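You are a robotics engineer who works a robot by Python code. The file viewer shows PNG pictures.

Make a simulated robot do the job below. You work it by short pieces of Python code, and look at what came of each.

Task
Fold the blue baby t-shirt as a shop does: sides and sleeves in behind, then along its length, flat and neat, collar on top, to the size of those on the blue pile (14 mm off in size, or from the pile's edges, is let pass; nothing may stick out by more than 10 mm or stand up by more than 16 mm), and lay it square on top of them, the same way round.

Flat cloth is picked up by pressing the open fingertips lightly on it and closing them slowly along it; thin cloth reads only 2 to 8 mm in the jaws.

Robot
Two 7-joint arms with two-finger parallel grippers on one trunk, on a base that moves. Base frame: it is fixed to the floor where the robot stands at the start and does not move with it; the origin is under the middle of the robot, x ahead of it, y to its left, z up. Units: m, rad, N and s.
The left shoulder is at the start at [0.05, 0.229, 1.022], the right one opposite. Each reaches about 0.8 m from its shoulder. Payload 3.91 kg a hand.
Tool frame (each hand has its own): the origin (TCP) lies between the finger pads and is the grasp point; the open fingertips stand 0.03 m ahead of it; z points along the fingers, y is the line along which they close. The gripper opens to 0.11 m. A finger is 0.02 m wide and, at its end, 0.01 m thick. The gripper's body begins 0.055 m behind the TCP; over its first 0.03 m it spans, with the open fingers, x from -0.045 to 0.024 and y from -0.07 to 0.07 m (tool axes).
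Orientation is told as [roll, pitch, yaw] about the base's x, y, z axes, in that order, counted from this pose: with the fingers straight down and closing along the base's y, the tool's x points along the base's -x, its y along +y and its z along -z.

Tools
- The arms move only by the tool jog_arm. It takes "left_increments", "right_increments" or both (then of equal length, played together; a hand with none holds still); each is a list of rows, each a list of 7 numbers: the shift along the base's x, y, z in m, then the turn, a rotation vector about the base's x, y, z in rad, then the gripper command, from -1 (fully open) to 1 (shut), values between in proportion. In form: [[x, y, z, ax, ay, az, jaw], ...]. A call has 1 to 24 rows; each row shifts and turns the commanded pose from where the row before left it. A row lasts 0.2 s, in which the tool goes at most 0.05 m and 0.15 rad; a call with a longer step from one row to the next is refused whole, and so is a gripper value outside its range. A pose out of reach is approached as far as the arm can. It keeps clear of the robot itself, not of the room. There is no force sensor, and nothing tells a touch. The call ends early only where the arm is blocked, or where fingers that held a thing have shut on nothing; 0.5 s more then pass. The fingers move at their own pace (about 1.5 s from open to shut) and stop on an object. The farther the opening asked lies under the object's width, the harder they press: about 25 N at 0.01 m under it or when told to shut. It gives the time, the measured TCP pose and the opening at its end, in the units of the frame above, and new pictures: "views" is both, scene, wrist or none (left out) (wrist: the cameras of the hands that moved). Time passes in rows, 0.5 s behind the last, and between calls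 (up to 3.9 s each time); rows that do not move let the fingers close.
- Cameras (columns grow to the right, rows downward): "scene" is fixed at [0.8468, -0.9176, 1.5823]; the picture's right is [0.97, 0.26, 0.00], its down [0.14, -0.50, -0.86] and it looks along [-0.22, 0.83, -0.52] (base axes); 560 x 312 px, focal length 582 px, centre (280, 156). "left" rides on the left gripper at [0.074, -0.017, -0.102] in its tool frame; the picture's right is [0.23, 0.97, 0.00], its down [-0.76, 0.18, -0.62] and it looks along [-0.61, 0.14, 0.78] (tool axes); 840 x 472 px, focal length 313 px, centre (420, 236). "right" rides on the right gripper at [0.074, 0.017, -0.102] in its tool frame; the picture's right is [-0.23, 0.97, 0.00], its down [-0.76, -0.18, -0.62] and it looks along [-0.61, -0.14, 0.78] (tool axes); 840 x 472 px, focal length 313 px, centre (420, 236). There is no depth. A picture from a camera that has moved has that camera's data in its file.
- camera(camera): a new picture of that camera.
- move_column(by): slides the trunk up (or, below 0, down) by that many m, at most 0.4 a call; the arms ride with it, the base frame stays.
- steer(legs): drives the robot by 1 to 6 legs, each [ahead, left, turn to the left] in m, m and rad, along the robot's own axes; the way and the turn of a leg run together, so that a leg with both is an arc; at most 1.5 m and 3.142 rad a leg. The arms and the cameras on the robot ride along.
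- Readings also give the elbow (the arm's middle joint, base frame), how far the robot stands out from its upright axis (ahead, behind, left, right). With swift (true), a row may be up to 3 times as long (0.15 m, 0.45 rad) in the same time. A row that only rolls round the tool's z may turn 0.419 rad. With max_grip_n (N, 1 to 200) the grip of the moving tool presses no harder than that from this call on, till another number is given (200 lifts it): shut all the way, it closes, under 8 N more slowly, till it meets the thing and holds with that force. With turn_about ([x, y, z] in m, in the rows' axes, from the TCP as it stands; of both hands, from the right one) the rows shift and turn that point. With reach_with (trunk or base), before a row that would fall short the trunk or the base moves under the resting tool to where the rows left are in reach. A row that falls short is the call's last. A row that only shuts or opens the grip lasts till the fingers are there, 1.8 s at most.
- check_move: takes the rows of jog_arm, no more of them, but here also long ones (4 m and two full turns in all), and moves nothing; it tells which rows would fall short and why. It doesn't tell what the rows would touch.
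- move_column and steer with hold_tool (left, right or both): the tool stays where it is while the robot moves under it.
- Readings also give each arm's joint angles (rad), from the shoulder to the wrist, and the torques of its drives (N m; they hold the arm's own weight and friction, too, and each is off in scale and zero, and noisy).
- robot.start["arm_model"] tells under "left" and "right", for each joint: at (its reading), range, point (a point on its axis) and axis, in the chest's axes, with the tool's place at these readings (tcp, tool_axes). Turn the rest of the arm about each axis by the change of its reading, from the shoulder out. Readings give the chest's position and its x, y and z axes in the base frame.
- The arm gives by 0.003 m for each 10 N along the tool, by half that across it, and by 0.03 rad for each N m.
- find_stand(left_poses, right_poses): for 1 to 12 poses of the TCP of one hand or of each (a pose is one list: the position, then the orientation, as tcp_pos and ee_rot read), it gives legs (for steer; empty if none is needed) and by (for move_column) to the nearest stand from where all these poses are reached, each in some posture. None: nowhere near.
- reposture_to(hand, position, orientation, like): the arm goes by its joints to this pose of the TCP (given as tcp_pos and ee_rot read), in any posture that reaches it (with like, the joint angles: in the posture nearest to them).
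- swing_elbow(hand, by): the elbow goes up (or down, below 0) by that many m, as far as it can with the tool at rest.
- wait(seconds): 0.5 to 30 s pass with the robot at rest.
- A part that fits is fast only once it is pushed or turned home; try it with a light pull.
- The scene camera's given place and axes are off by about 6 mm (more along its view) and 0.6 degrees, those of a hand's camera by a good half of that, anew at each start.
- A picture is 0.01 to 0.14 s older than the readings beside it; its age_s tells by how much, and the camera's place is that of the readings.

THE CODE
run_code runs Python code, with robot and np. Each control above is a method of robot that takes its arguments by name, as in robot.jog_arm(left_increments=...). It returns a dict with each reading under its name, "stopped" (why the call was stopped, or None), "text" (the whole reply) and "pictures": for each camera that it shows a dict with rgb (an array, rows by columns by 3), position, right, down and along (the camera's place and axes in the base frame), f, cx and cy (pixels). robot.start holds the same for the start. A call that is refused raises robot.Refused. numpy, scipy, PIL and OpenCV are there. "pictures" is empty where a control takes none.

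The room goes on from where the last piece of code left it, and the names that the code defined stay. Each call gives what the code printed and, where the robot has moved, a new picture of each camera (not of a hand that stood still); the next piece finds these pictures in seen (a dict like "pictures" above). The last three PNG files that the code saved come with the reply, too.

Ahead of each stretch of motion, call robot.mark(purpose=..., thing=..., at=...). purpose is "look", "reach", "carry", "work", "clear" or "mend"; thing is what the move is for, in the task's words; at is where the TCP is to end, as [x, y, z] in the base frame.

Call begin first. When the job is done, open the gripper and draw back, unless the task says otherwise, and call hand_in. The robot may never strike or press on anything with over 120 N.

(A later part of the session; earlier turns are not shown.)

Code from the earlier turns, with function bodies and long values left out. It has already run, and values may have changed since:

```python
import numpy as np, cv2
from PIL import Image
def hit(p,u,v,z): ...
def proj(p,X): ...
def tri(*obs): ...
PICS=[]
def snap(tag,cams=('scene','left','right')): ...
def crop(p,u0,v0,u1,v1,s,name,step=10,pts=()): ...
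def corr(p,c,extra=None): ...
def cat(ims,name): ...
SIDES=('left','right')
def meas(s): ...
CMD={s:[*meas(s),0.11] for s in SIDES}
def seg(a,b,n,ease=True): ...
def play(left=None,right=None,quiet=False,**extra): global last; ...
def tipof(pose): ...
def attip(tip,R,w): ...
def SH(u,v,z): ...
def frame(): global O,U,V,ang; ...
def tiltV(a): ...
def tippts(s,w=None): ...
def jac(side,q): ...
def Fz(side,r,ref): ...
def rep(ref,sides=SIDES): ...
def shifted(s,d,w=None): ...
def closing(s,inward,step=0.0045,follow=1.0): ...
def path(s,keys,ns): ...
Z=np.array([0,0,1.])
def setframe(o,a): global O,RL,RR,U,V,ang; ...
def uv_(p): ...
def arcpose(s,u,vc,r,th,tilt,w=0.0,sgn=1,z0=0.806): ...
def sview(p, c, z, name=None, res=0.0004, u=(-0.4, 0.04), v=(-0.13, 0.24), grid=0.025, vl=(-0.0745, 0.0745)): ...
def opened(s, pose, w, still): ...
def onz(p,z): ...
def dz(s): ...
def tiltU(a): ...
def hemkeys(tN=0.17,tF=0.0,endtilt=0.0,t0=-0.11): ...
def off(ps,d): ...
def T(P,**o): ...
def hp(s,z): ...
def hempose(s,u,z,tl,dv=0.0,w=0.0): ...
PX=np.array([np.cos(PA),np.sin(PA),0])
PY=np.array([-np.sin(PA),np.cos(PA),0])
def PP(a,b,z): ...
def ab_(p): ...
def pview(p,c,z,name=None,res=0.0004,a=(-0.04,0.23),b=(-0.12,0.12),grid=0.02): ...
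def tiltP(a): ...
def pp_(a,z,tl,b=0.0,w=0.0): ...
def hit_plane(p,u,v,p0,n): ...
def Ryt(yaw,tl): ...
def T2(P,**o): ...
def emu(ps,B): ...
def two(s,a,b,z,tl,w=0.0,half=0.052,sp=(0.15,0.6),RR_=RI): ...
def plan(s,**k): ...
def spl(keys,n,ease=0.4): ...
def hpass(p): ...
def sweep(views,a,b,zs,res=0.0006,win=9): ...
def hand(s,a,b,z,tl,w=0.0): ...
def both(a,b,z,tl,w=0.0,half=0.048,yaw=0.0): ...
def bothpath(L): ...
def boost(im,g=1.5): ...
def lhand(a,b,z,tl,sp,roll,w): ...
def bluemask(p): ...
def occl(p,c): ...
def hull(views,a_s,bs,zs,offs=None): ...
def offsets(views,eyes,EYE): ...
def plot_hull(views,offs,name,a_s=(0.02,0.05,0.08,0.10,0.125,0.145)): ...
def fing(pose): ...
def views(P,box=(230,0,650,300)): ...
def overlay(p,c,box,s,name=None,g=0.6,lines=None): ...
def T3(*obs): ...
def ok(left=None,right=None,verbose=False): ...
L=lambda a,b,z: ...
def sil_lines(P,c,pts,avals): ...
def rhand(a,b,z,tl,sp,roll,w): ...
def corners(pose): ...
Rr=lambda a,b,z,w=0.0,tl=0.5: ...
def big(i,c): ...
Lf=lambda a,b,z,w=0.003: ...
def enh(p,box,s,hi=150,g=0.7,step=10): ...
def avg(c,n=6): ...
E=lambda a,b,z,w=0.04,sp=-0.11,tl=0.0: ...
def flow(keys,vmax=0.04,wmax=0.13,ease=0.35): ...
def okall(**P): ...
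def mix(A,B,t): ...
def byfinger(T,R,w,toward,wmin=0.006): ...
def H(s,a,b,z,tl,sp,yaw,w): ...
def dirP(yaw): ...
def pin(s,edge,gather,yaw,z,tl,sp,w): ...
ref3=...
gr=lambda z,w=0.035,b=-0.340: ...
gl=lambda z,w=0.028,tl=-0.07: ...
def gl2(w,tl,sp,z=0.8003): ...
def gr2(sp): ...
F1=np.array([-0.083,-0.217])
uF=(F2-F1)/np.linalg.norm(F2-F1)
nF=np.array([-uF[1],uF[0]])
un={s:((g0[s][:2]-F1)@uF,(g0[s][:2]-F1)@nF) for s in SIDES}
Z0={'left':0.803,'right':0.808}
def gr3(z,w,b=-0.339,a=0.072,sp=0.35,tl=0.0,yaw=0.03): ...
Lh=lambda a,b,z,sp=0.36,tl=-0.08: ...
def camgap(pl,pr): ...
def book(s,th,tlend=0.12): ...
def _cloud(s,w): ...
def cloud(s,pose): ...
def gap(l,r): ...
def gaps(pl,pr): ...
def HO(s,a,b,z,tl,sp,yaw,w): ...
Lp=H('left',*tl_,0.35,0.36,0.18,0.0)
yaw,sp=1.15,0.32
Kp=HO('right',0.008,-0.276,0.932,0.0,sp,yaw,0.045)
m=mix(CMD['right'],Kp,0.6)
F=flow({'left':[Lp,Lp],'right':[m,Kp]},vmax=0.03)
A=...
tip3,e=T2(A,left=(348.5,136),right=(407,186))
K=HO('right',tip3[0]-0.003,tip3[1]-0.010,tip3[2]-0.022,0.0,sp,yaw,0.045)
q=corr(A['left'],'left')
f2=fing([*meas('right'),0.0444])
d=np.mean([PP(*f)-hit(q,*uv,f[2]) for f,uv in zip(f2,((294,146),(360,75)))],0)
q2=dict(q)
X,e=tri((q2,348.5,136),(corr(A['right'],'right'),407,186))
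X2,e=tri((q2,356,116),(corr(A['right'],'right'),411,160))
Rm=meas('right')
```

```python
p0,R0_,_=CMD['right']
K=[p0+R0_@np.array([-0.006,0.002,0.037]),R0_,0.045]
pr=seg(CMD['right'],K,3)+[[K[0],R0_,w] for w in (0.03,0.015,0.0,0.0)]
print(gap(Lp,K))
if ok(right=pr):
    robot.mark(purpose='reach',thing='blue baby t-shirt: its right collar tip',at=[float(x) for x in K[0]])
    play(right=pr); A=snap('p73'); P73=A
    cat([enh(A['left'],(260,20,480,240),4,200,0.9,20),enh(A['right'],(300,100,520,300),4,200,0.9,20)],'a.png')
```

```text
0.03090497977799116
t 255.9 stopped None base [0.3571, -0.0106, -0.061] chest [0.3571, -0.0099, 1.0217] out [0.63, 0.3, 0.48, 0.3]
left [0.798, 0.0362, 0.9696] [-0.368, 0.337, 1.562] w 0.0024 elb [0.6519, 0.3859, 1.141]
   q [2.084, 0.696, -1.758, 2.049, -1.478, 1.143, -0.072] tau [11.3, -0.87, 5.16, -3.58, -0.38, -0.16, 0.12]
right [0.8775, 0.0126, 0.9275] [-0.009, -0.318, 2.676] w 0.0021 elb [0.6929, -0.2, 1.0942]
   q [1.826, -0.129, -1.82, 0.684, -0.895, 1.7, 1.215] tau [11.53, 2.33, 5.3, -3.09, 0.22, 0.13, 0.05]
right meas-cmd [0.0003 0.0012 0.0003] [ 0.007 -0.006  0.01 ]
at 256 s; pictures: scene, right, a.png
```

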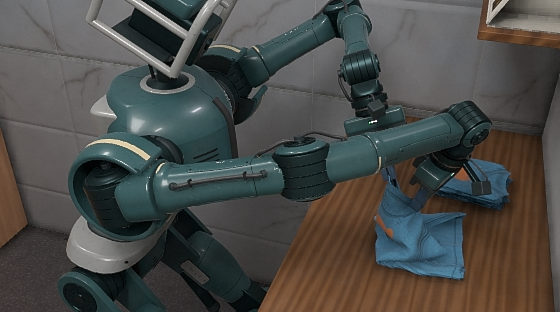

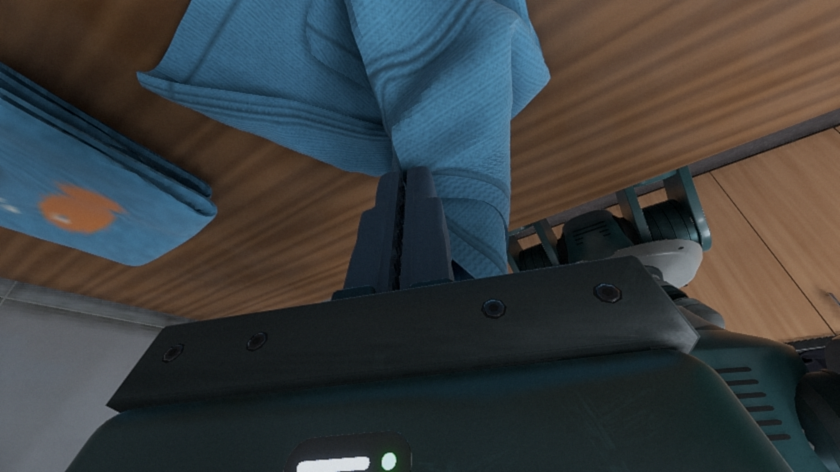

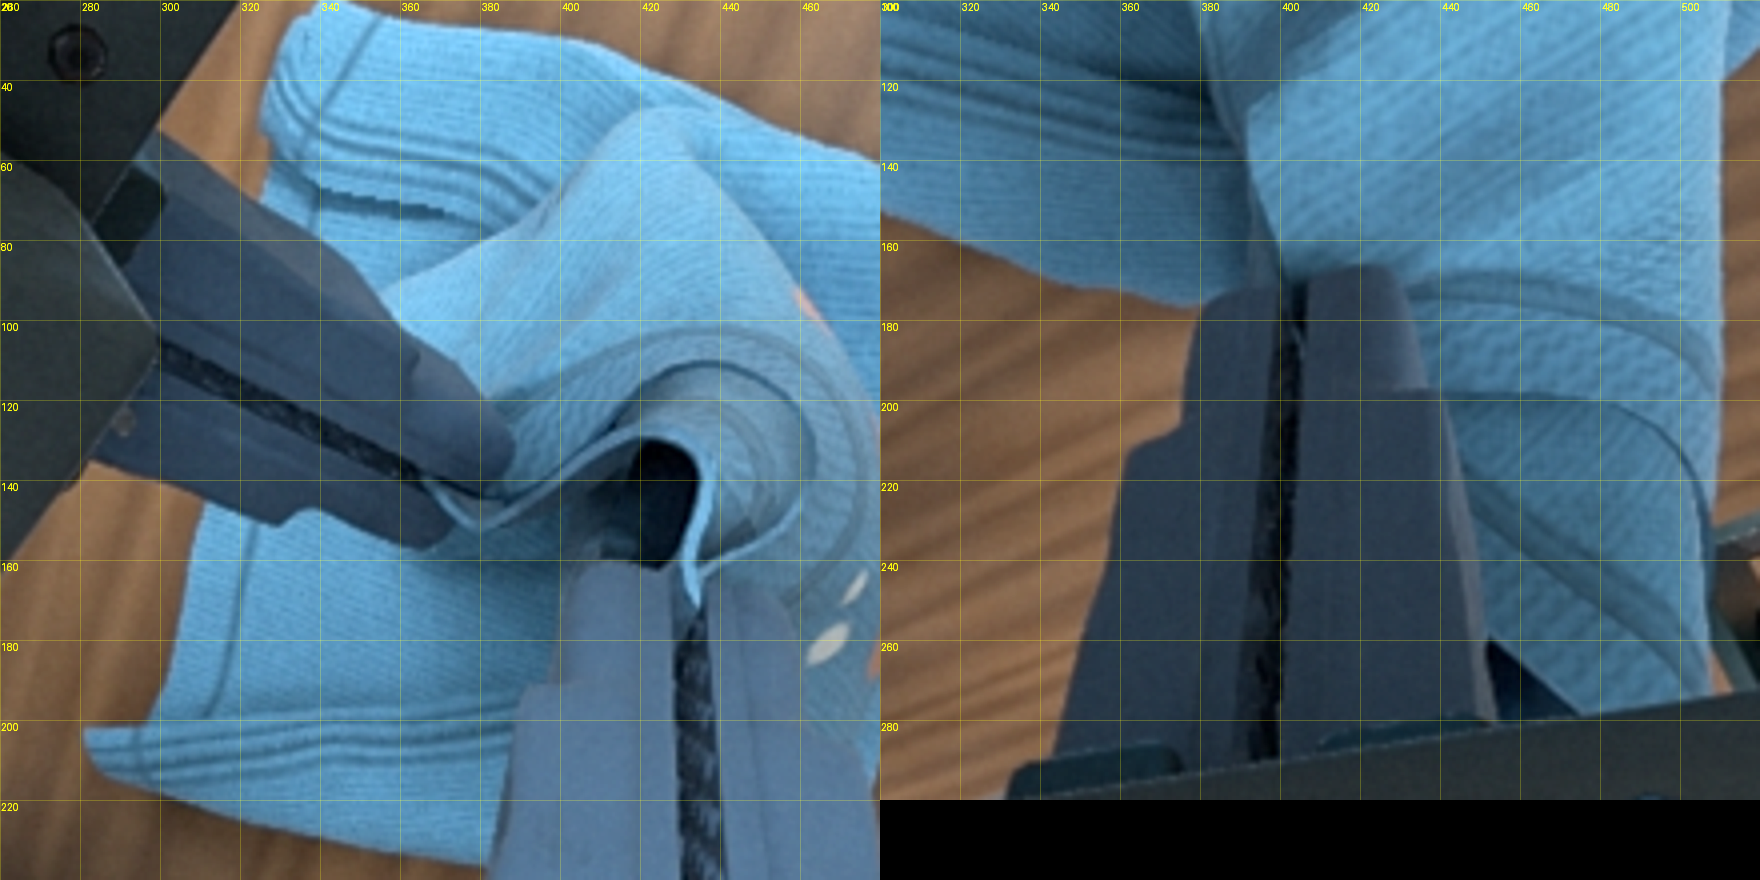

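```python
un['right']=(0.132,0.153); Z0['right']=0.806
def book(s,th,tlend=0.12,dn=0.0):
    u_,n_=un[s]; f=th/np.pi
    r=n_+0.003*f+dn
    h=(r-0.008)*np.sin(th)*(1-0.03*np.sin(th)**2)
    p=F1+uF*u_+nF*r*np.cos(th)*(1-0.05*np.sin(th))
    k=np.clip((f-0.5)*2,0,1)
    if s=='left': return H(s,p[0],p[1],Z0[s]+h+0.003*f,0.3*(1-k)+tlend*k,0.36,0.19,0.0)
    return HO(s,p[0],p[1],Z0[s]+h+0.003*f,0.2*(1-k)+tlend*k,0.3,0.19,0.0)
r1=HO('right',-0.012,-0.305,0.912,0.0,0.32,0.85,0.0); r2=HO('right',-0.035,-0.335,0.935,0.1,0.31,0.5,0.0)
t95=np.radians(95)
F=flow({'left':[mix(Lp,book('left',t95),0.3),mix(Lp,book('left',t95),0.65),book('left',t95)],'right':[r1,r2,book('right',t95)]},vmax=0.02)
print(len(F['left']),gaps(F['left'],F['right']).min(),[round(np.linalg.norm(tipof(l)-tipof(r)),3) for l,r in zip(F['left'],F['right'])])
ths=np.radians([110,135,155,170,180])
if ok(left=F['left']+[book('left',t) for t in ths],right=F['right']+[book('right',t) for t in ths]):
    robot.mark(purpose='mend',thing='blue baby t-shirt: open it out to refold',at=[float(x) for x in book('left',np.pi)[0]])
    play(**F); P74=snap('p74'); crop(P74['scene'],330,170,500,312,6,'b.png',0)
```

```text
8 0.034 [np.float64(0.077), np.float64(0.08), np.float64(0.083), np.float64(0.084), np.float64(0.085), np.float64(0.085), np.float64(0.085), np.float64(0.085)]
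t 258.0 stopped None base [0.3571, -0.0106, -0.061] chest [0.3571, -0.01, 1.0213] out [0.5, 0.3, 0.48, 0.42]
left [0.782, 0.034, 0.9782] [-0.309, 0.346, 1.59] w 0.0024 elb [0.65, 0.3861, 1.1451]
   q [2.098, 0.696, -1.726, 2.056, -1.398, 1.178, -0.056] tau [11.07, -1.15, 5.15, -3.8, -0.23, -0.08, 0.06]
right [0.7995, -0.0675, 0.9773] [-0.211, -0.295, 1.768] w 0.0021 elb [0.6131, -0.3821, 1.1901]
   q [2.234, 0.48, -1.965, 1.775, -0.986, 1.059, 2.47] tau [8.35, -0.65, 8.57, -4.84, 0.09, -0.15, 0.02]
left meas-cmd [ 0.0001 -0.0008  0.0008] [-0.002 -0.    -0.006]
right meas-cmd [ 0.0001  0.0009 -0.0001] [ 0.002 -0.006  0.003]
at 259 s; pictures: scene, right, left, b.png
```

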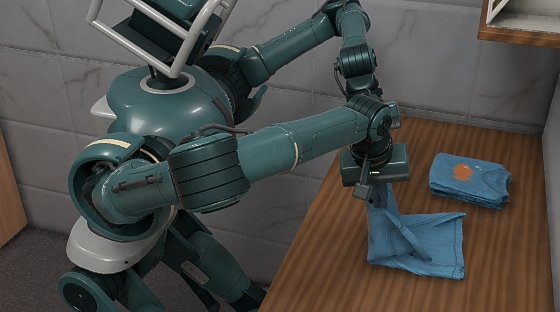

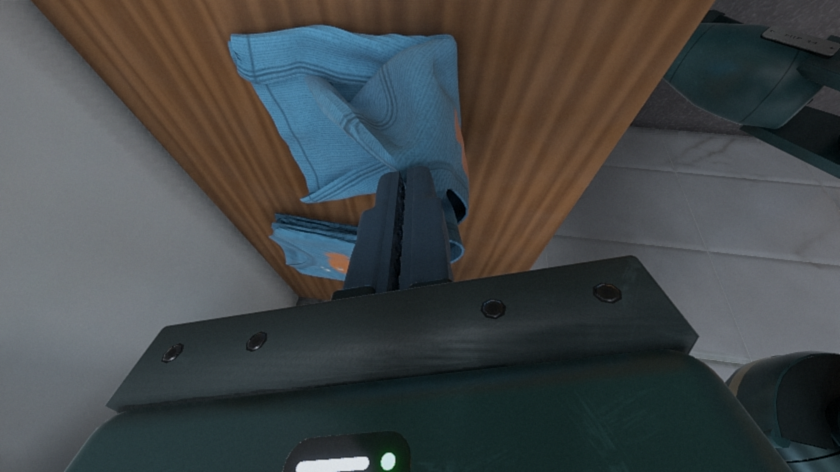

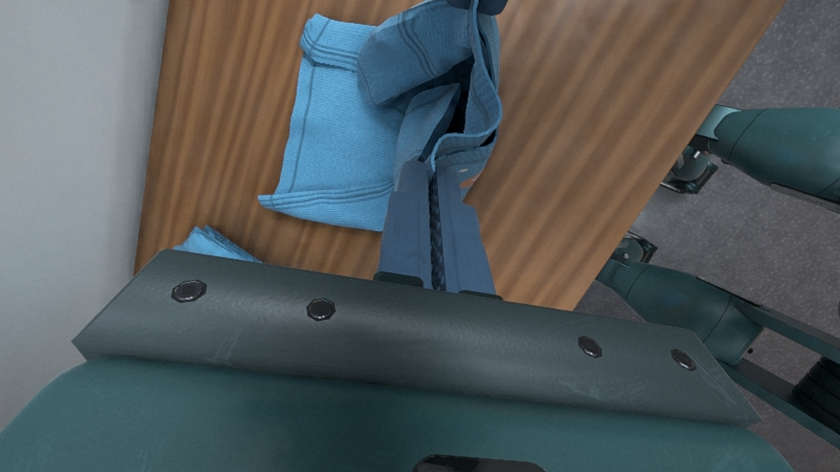

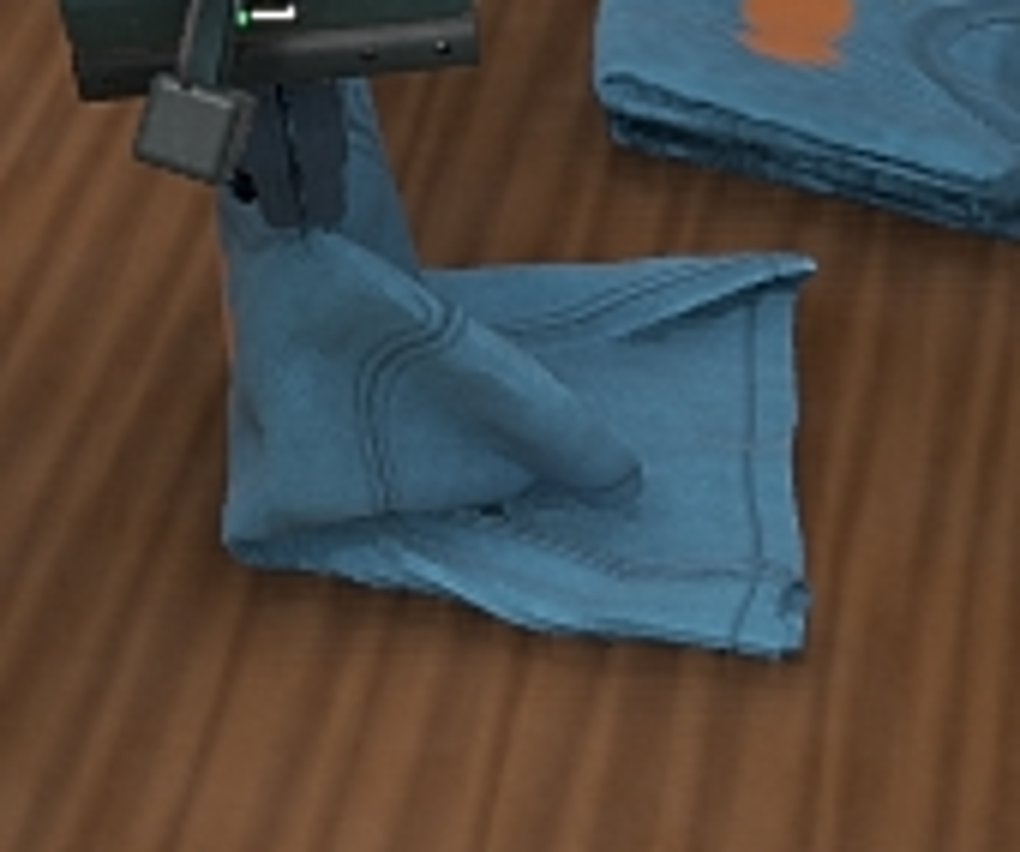

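```python
un['right']=(0.136,0.153)
ths=np.radians([110,135,155,170,180])
F=flow({s:[book(s,t,0.1,0.002*i/4) for i,t in enumerate(ths)] for s in SIDES},vmax=0.022)
print(len(F['left']),gaps(F['left'],F['right']).min(),[ab_(tipof(F[s][-1])) for s in SIDES])
if okall(**F):
    play(**F); P75=snap('p75'); crop(P75['scene'],250,170,500,312,5,'b.png',0)
```

```text
11 0.036 [array([-0.2328, -0.2953,  0.806 ]), array([-0.2108, -0.3817,  0.809 ])]
t 261.7 stopped None base [0.357, -0.0106, -0.061] chest [0.357, -0.0099, 1.0215] out [0.37, 0.3, 0.45, 0.45]
left [0.6394, 0.0141, 0.8356] [-0.105, 0.361, 1.661] w 0.0024 elb [0.685, 0.3549, 1.108]
   q [1.923, 0.581, -1.932, 2.478, -1.805, 0.97, 0.567] tau [10.2, -0.31, 3.91, -1.6, -0.15, 0.11, 0.11]
right [0.6591, -0.0916, 0.8383] [-0.117, -0.297, 1.749] w 0.0021 elb [0.6089, -0.4029, 1.176]
   q [2.218, 0.55, -2.236, 2.36, -1.41, 0.689, 2.953] tau [6.27, -2.14, 5.54, -1.94, 0.01, -0.13, 0.11]
left meas-cmd [ 0.     -0.0001  0.0017] [-0.003  0.001 -0.005]
right meas-cmd [0.0002 0.001  0.0008] [ 0.001 -0.012  0.011]
at 262 s; pictures: scene, right, left, b.png
```

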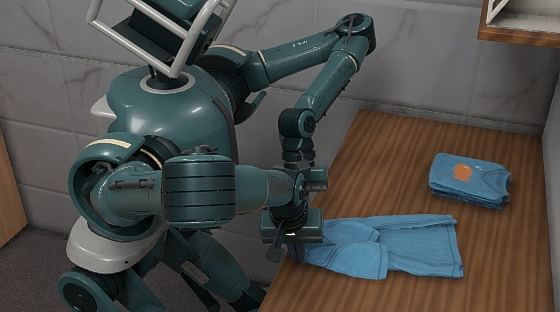

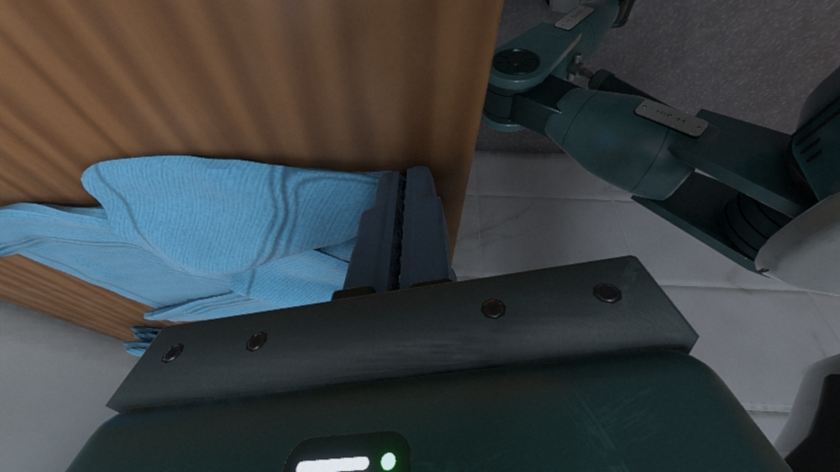

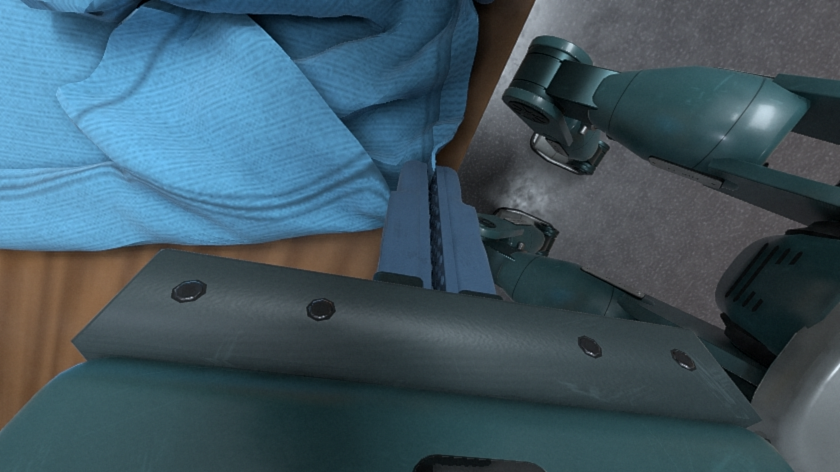

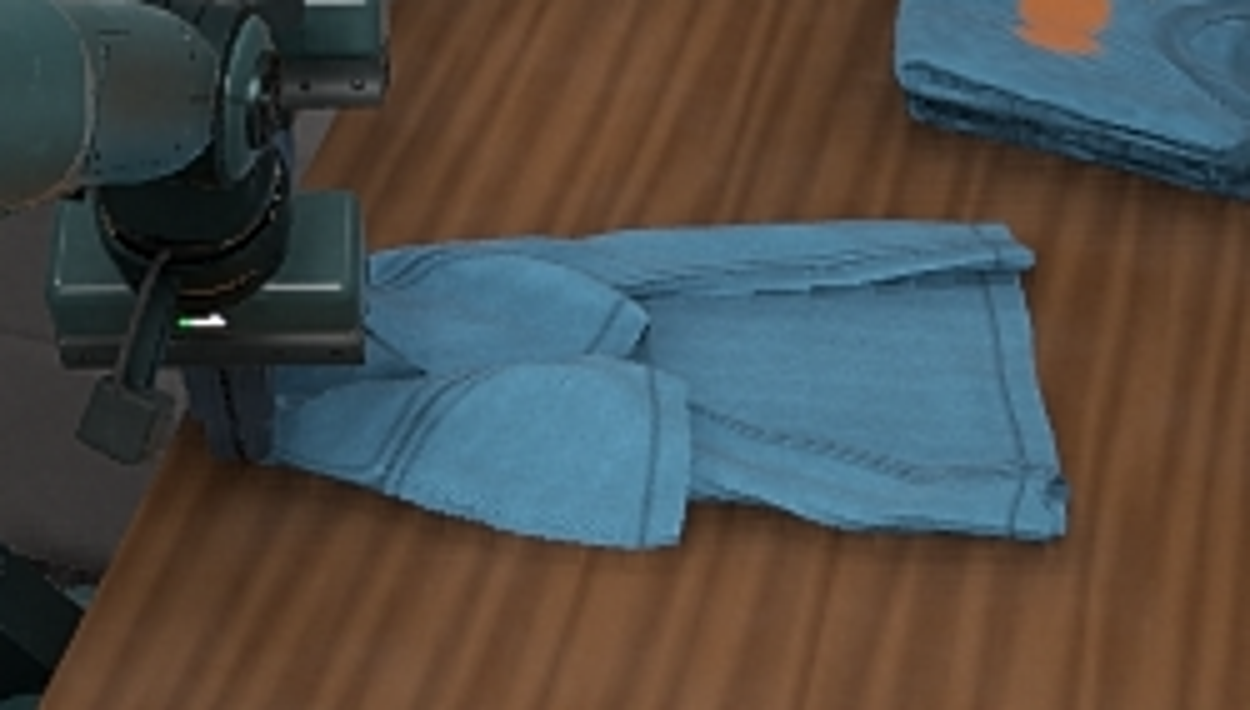

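```python
n3=PX*nF[0]+PY*nF[1]
out={}
for s in SIDES:
    p,R,_=CMD[s]; y=R[:,1]*np.sign(R[:,1]@n3); T=tipof(CMD[s])+y*0.0065
    out[s]=[byfinger(T+Z*0.001,R,0.012,n3),byfinger(T+Z*0.003,R,0.026,n3),byfinger(T+Z*0.005-n3*0.006,R,0.03,n3),byfinger(T+Z*0.012-n3*0.016,R,0.03,n3)]
if ok(**out):
    robot.mark(purpose='clear',thing='blue baby t-shirt',at=[float(x) for x in out['left'][-1][0]])
    play(**out,quiet=True)
    VL=H('left',-0.06,-0.255,1.0,0.05,0.36,0.19,0.03); VR=HO('right',-0.10,-0.47,0.93,0.1,0.1,0.9,0.03)
    upL=shifted('left',Z*0.05+n3*0.005); upR=shifted('right',Z*0.05+n3*0.005)
    F=flow({'left':[upL,VL],'right':[upR,VR]},vmax=0.04)
    print(gaps(F['left'],F['right']).min())
    if okall(**F):
        robot.mark(purpose='mend',thing='blue baby t-shirt: its right sleeve',at=[float(x) for x in VR[0]])
        play(**F); A={c:avg(c,3) for c in ('left','right','scene')}; PICS.append(('p76',A)); P76=A
        pview(A['left'],'left',0.806,'a.png',0.0004,(-0.28,0.14),(-0.47,-0.11)); crop(A['scene'],270,190,490,305,6,'b.png',0)
```

```text
left hand would fall short: row 3, 4 (row 3: joint 4 at its end (1 is at the shoulder); short by 0.006 m and 0.0 rad; the last pose is in reach with the trunk moved by -0.1 m; with reach_with the robot looks for a place from which the rows are in reach)
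at 262 s; pictures: scene
```

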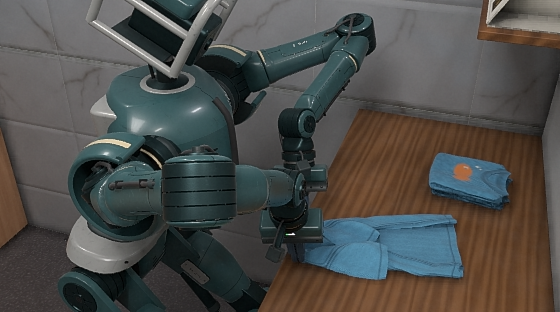

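```python
P=snap('ctx3 start')
Image.fromarray(P['scene']['rgb']).resize((1120,624),Image.BICUBIC).save('s.png')
Image.fromarray(P['left']['rgb']).save('l.png')
Image.fromarray(P['right']['rgb']).save('r.png')
```

```text
at 262 s; pictures: s.png, l.png, r.png
```

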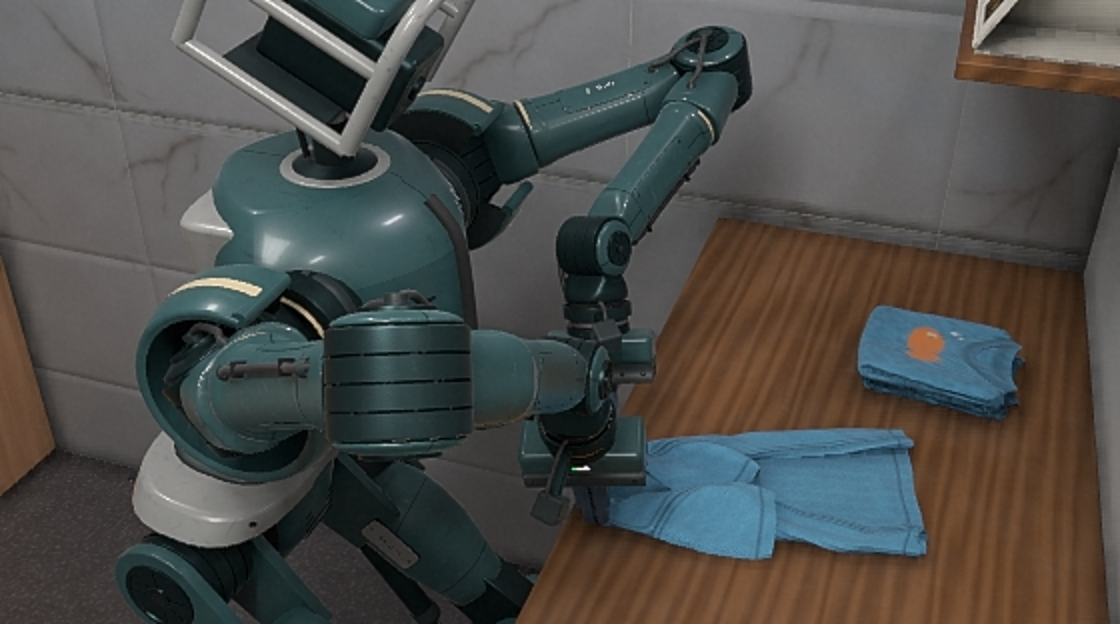

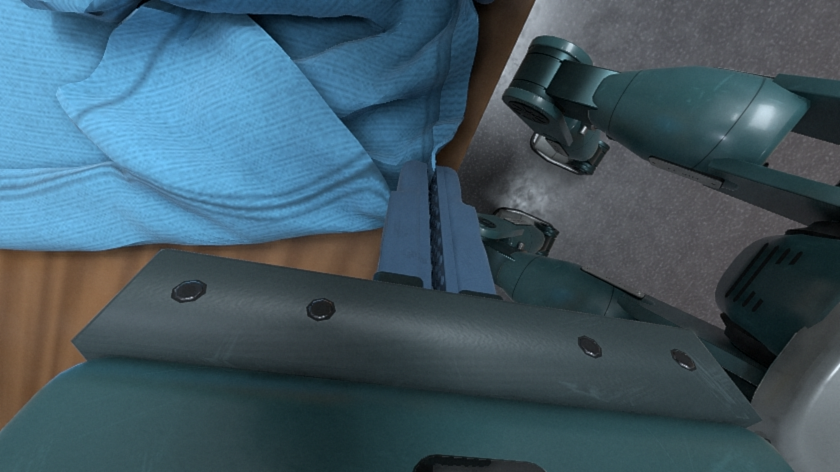

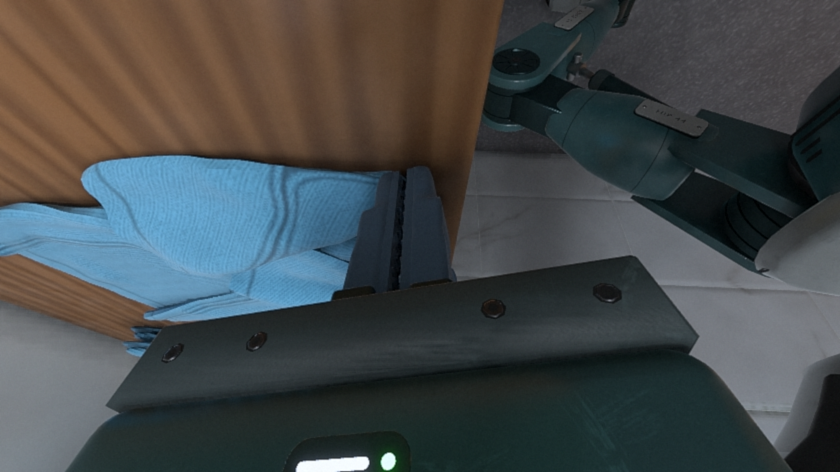

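```python
print(ab_(tipof(CMD['left'])),ab_(tipof(CMD['right'])))
L1=H('left',-0.233,-0.295,0.807,0.06,0.36,0.19,0.022)
R1=HO('right',-0.213,-0.382,0.810,0.1,0.3,0.19,0.022)
L2=H('left',-0.228,-0.292,0.85,0.02,0.36,0.19,0.03)
R2=HO('right',-0.211,-0.39,0.85,0.1,0.28,0.25,0.03)
VL=H('left',-0.06,-0.255,1.0,0.05,0.36,0.19,0.03)
VR=HO('right',-0.10,-0.47,0.93,0.1,0.1,0.9,0.03)
pl=[mix(CMD['left'],L1,t) for t in (0.3,0.6,1,1)]; pr=[mix(CMD['right'],R1,t) for t in (0.3,0.6,1,1)]
print(ok(left=pl,right=pr))
sv={s:list(CMD[s]) for s in CMD}
F=None
CMD['left']=L1;CMD['right']=R1
F=flow({'left':[L2,VL],'right':[R2,VR]},0.04,0.13)
CMD.update(sv)
print(len(F['left']),gaps(F['left'],F['right']),okall(left=pl+F['left'],right=pr+F['right']))
```

```text
[-0.2328 -0.2953  0.806 ] [-0.2108 -0.3817  0.809 ]
True
7 [0.044 0.051 0.056 0.065 0.084 0.109 0.13 ] True
at 262 s; pictures: scene
```

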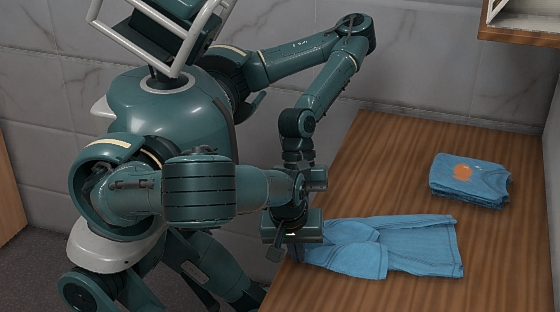

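```python
robot.mark(purpose='clear',thing='blue baby t-shirt',at=[float(x) for x in VL[0]])
play(left=pl+F['left'],right=pr+F['right'])
P=snap('released open strip')
pview(P['left'],'left',0.806,'a.png',0.0004,(-0.28,0.14),(-0.47,-0.11))
```

```text
t 264.7 stopped None base [0.357, -0.0106, -0.061] chest [0.3571, -0.0099, 1.0219] out [0.51, 0.3, 0.46, 0.49]
left [0.8153, 0.0442, 1.0295] [-0.052, 0.361, 1.685] w 0.0304 elb [0.66, 0.37, 1.1458]
   q [2.072, 0.639, -1.637, 1.7, -1.082, 1.388, -0.3] tau [12.42, -1.35, 4.81, -3.21, -0.07, -0.25, 0.16]
right [0.7664, -0.181, 0.9594] [-0.105, -0.094, 2.435] w 0.0311 elb [0.58, -0.4431, 1.1659]
   q [2.232, 0.717, -1.995, 1.866, -1.011, 1.363, 1.66] tau [8.44, -2.31, 7.86, -3.85, 0.05, -0.09, 0.06]
left meas-cmd [-0.0003 -0.0005  0.0015] [-0.002  0.001  0.   ]
right meas-cmd [ 0.      0.0012 -0.0003] [-0.    -0.007  0.011]
at 265 s; pictures: scene, right, left, a.png
```

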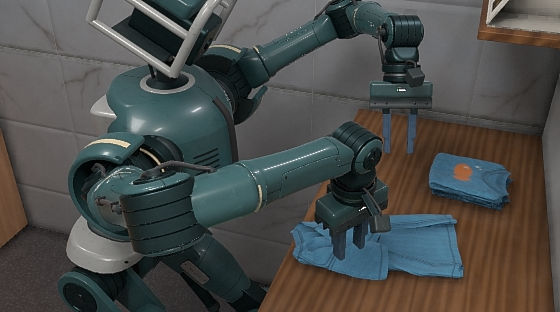

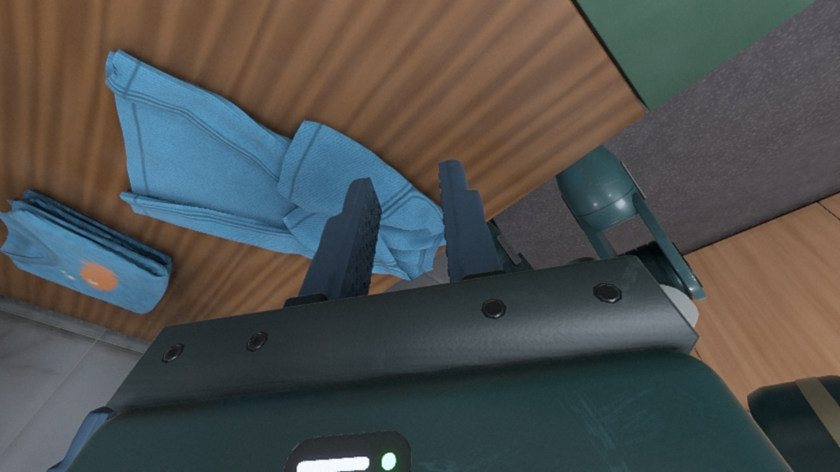

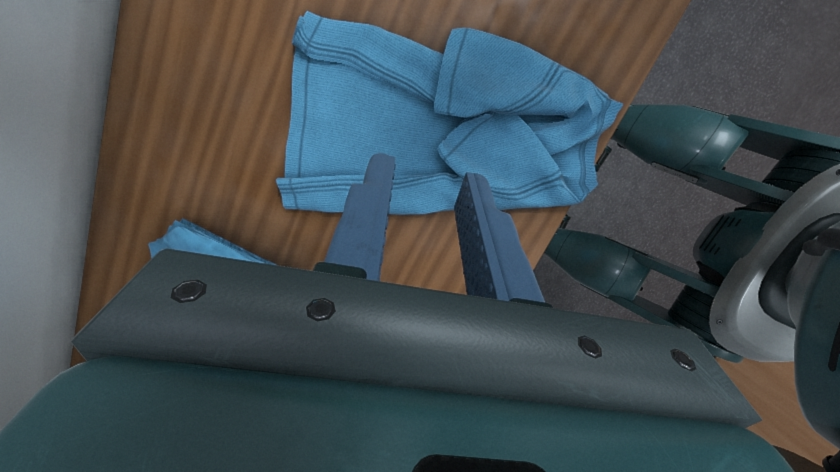

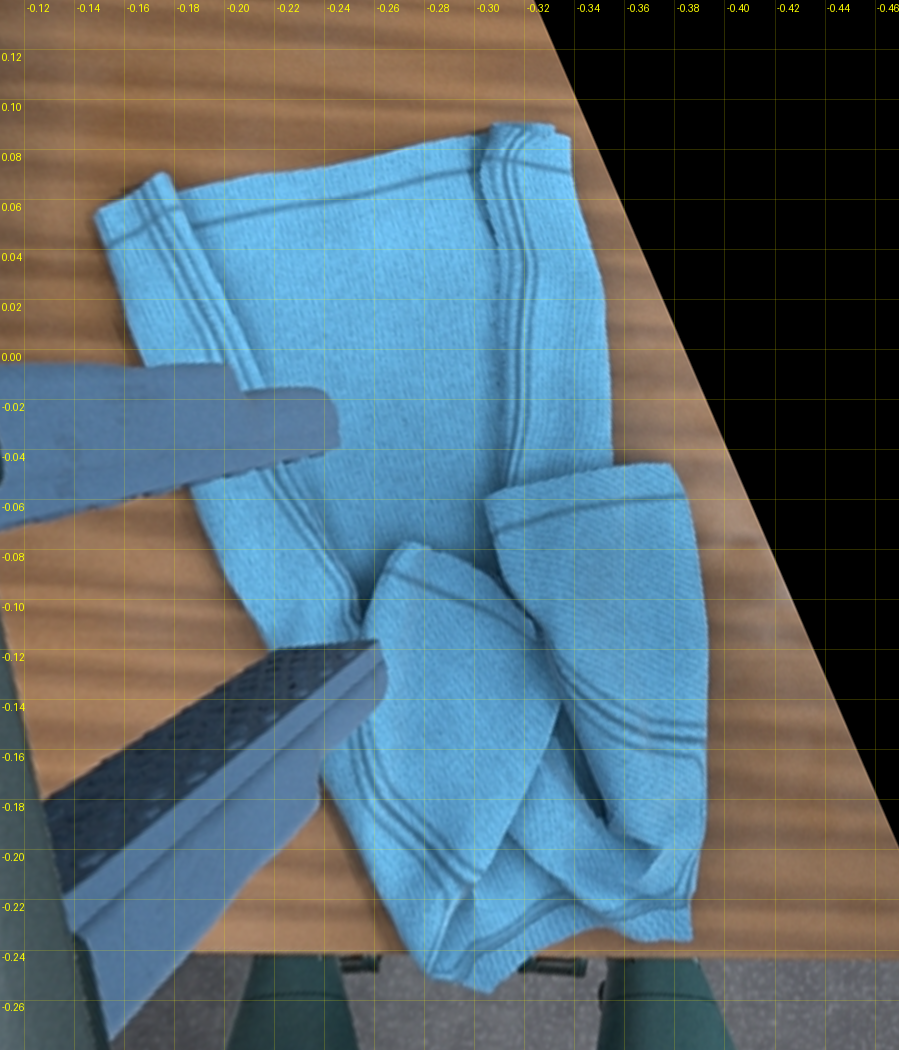

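```python
A={c:avg(c,6) for c in ('scene','left','right')}; PICS.append(('open strip avg',A))
crop(A['left'],420,10,640,230,5,'a.png',20)
crop(A['right'],260,100,470,300,5,'b.png',20)
crop(A['scene'],280,195,480,295,6,'c.png',20)
```

```text
at 265 s; pictures: a.png, b.png, c.png
```

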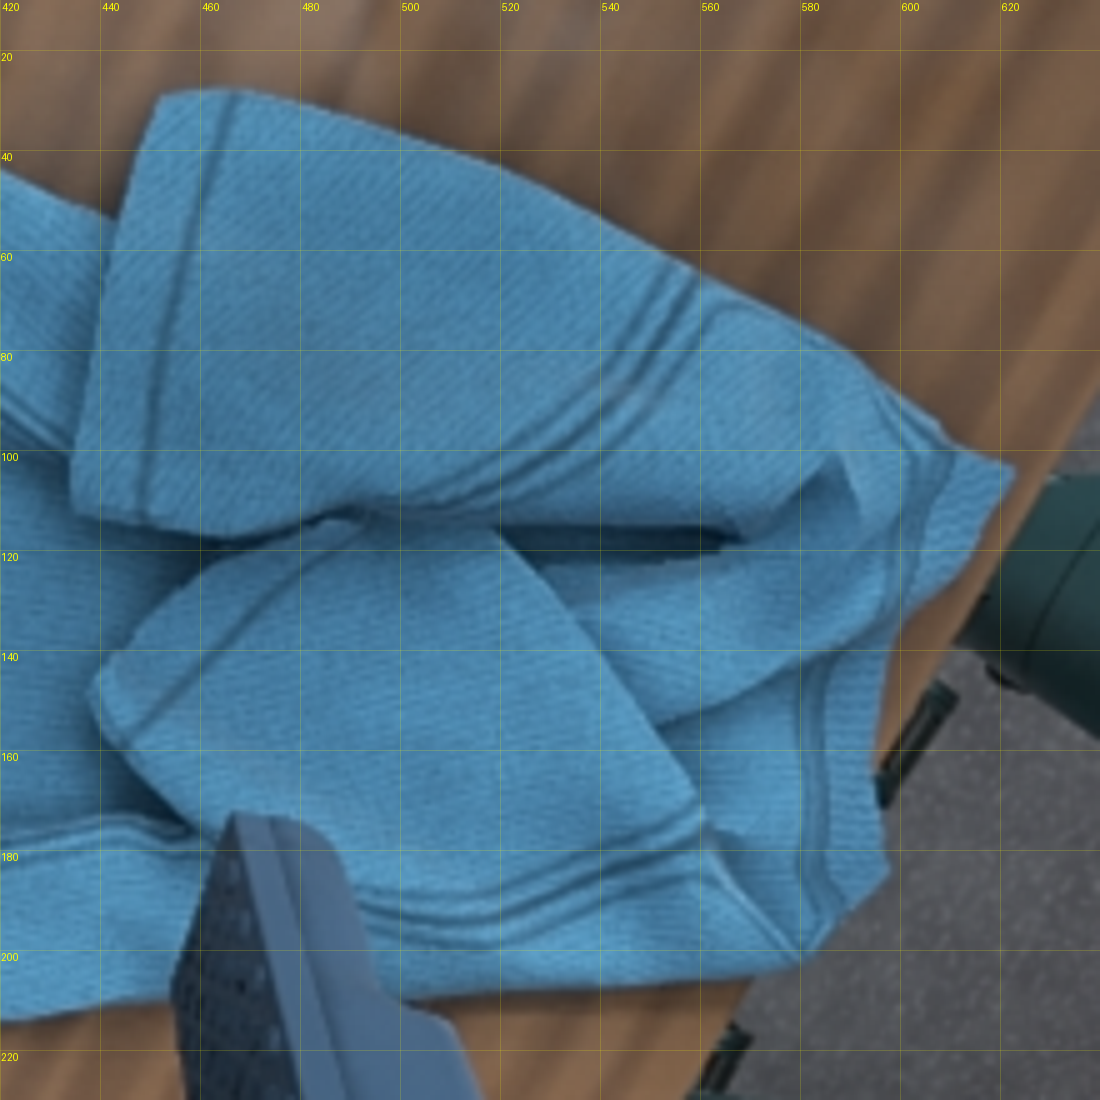

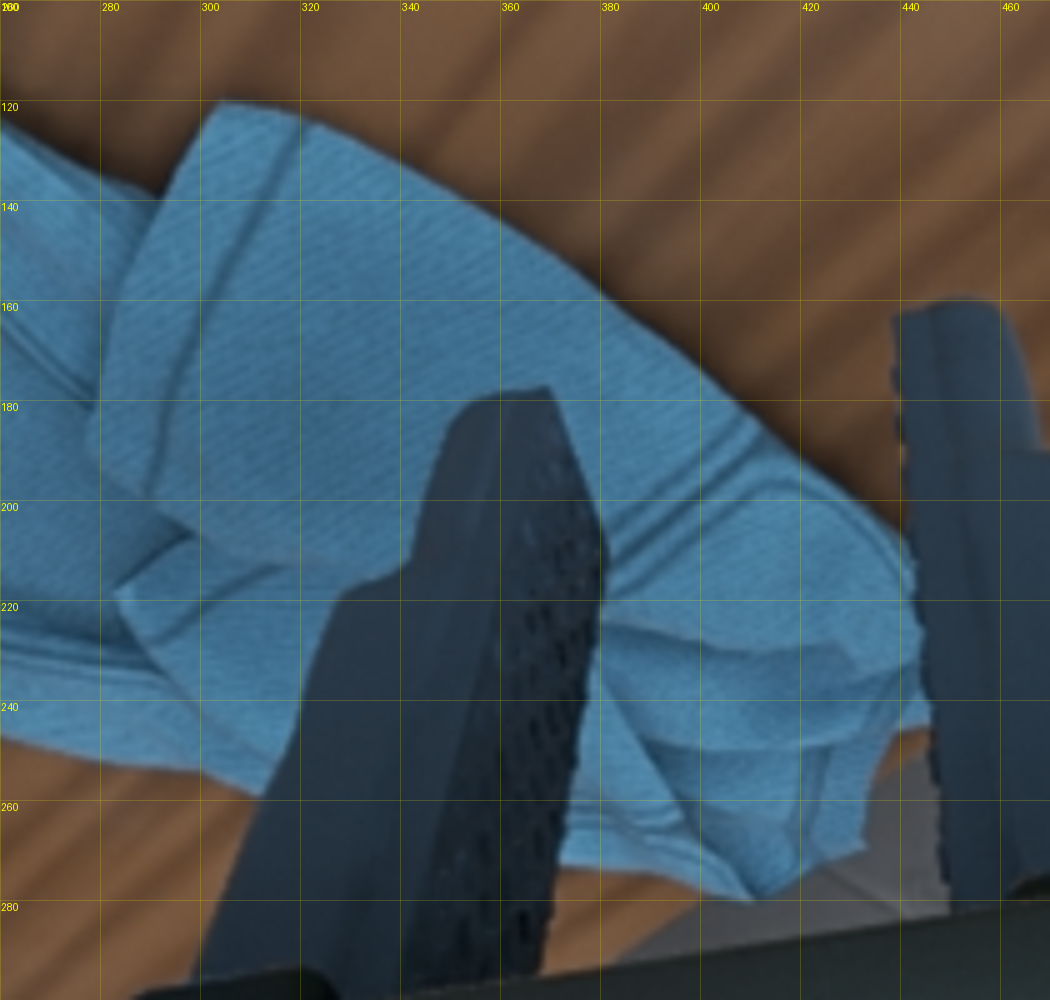

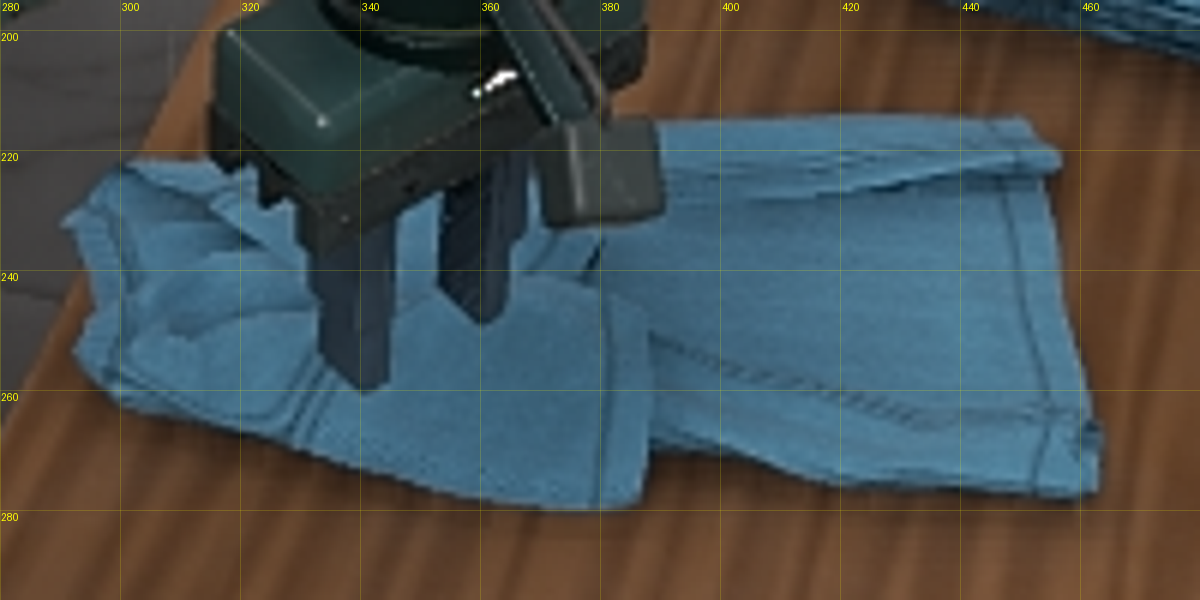

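```python
for i,(t,d) in enumerate(PICS): print(i,t,list(d.keys()))
import linecache
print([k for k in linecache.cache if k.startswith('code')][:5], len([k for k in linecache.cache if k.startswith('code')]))
ims=[crop(robot.start['pictures']['scene'],240,130,560,312,3,None,0)]
cat(ims,'a.png')
```

```text
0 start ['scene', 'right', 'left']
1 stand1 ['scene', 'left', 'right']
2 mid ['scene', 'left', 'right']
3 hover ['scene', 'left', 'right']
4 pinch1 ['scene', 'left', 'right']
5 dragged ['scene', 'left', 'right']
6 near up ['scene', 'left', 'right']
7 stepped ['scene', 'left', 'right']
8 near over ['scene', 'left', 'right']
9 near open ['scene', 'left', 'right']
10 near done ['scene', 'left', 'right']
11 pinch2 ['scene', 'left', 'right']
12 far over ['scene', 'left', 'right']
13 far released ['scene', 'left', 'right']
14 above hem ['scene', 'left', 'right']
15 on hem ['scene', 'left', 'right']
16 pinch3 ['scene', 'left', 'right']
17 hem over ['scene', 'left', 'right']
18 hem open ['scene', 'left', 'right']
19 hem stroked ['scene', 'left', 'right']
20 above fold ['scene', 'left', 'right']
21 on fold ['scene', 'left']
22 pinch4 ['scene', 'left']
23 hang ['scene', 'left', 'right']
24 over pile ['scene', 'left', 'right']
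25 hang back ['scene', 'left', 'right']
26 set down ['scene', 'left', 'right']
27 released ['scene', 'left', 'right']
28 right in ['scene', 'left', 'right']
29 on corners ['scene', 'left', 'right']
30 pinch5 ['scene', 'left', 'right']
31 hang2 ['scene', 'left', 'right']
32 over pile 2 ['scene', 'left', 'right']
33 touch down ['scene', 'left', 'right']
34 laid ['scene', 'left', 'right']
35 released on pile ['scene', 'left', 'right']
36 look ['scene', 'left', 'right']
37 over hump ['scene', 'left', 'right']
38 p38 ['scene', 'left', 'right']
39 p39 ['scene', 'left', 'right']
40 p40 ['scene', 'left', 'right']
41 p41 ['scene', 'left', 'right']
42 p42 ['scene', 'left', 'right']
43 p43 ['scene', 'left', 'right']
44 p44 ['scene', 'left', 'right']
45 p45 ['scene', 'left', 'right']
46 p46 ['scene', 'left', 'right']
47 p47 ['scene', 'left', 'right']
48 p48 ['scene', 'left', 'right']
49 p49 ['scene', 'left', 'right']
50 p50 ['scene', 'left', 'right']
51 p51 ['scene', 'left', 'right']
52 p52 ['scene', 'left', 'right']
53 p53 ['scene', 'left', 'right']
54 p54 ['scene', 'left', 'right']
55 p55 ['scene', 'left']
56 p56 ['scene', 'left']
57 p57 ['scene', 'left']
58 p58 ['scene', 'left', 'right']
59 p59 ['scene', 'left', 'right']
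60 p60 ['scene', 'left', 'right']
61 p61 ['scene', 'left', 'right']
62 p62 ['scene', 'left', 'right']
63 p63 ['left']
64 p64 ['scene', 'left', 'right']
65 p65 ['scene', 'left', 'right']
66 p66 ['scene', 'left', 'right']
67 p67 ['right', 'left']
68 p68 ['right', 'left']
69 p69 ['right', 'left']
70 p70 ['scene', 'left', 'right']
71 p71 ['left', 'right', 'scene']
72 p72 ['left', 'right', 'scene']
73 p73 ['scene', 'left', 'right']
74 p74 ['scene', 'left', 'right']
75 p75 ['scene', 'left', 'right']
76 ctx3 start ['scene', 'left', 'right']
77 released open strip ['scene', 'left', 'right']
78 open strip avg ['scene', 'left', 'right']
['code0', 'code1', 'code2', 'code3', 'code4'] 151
at 265 s; pictures: a.png
```

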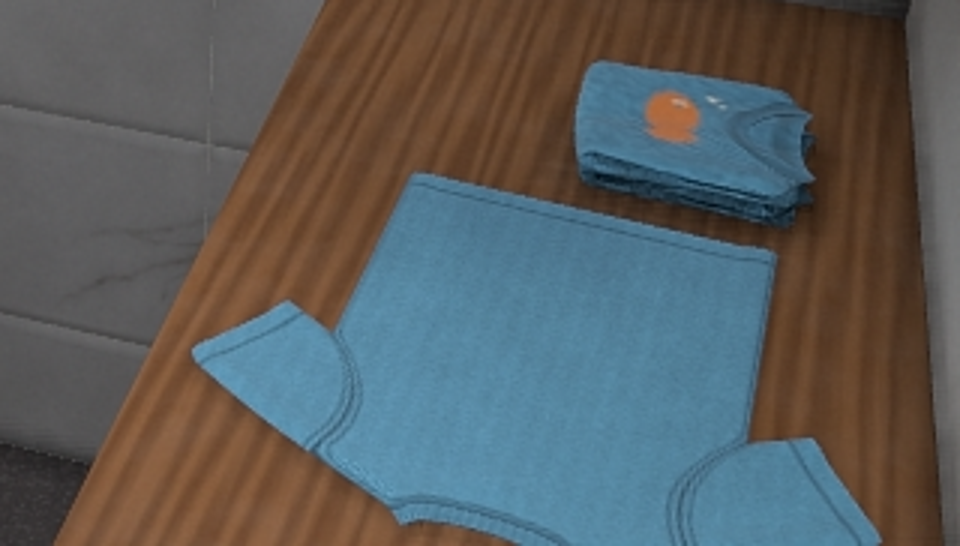

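```python
ims=[crop(PICS[i][1]['scene'],260,150,560,312,2,None,0) for i in (4,6,8,10,11,12,13,16,17,20)]
o=Image.new('RGB',(1200,324*5))
for k,im in enumerate(ims): o.paste(im,((k%2)*600,(k//2)*324))
o.save('a.png')
cat([Image.fromarray(PICS[14][1]['left']['rgb']),Image.fromarray(PICS[14][1]['right']['rgb'])],'b.png')
cat([Image.fromarray(PICS[20][1]['left']['rgb']),Image.fromarray(PICS[20][1]['right']['rgb'])],'c.png')
```

```text
at 265 s; pictures: a.png, b.png, c.png
```

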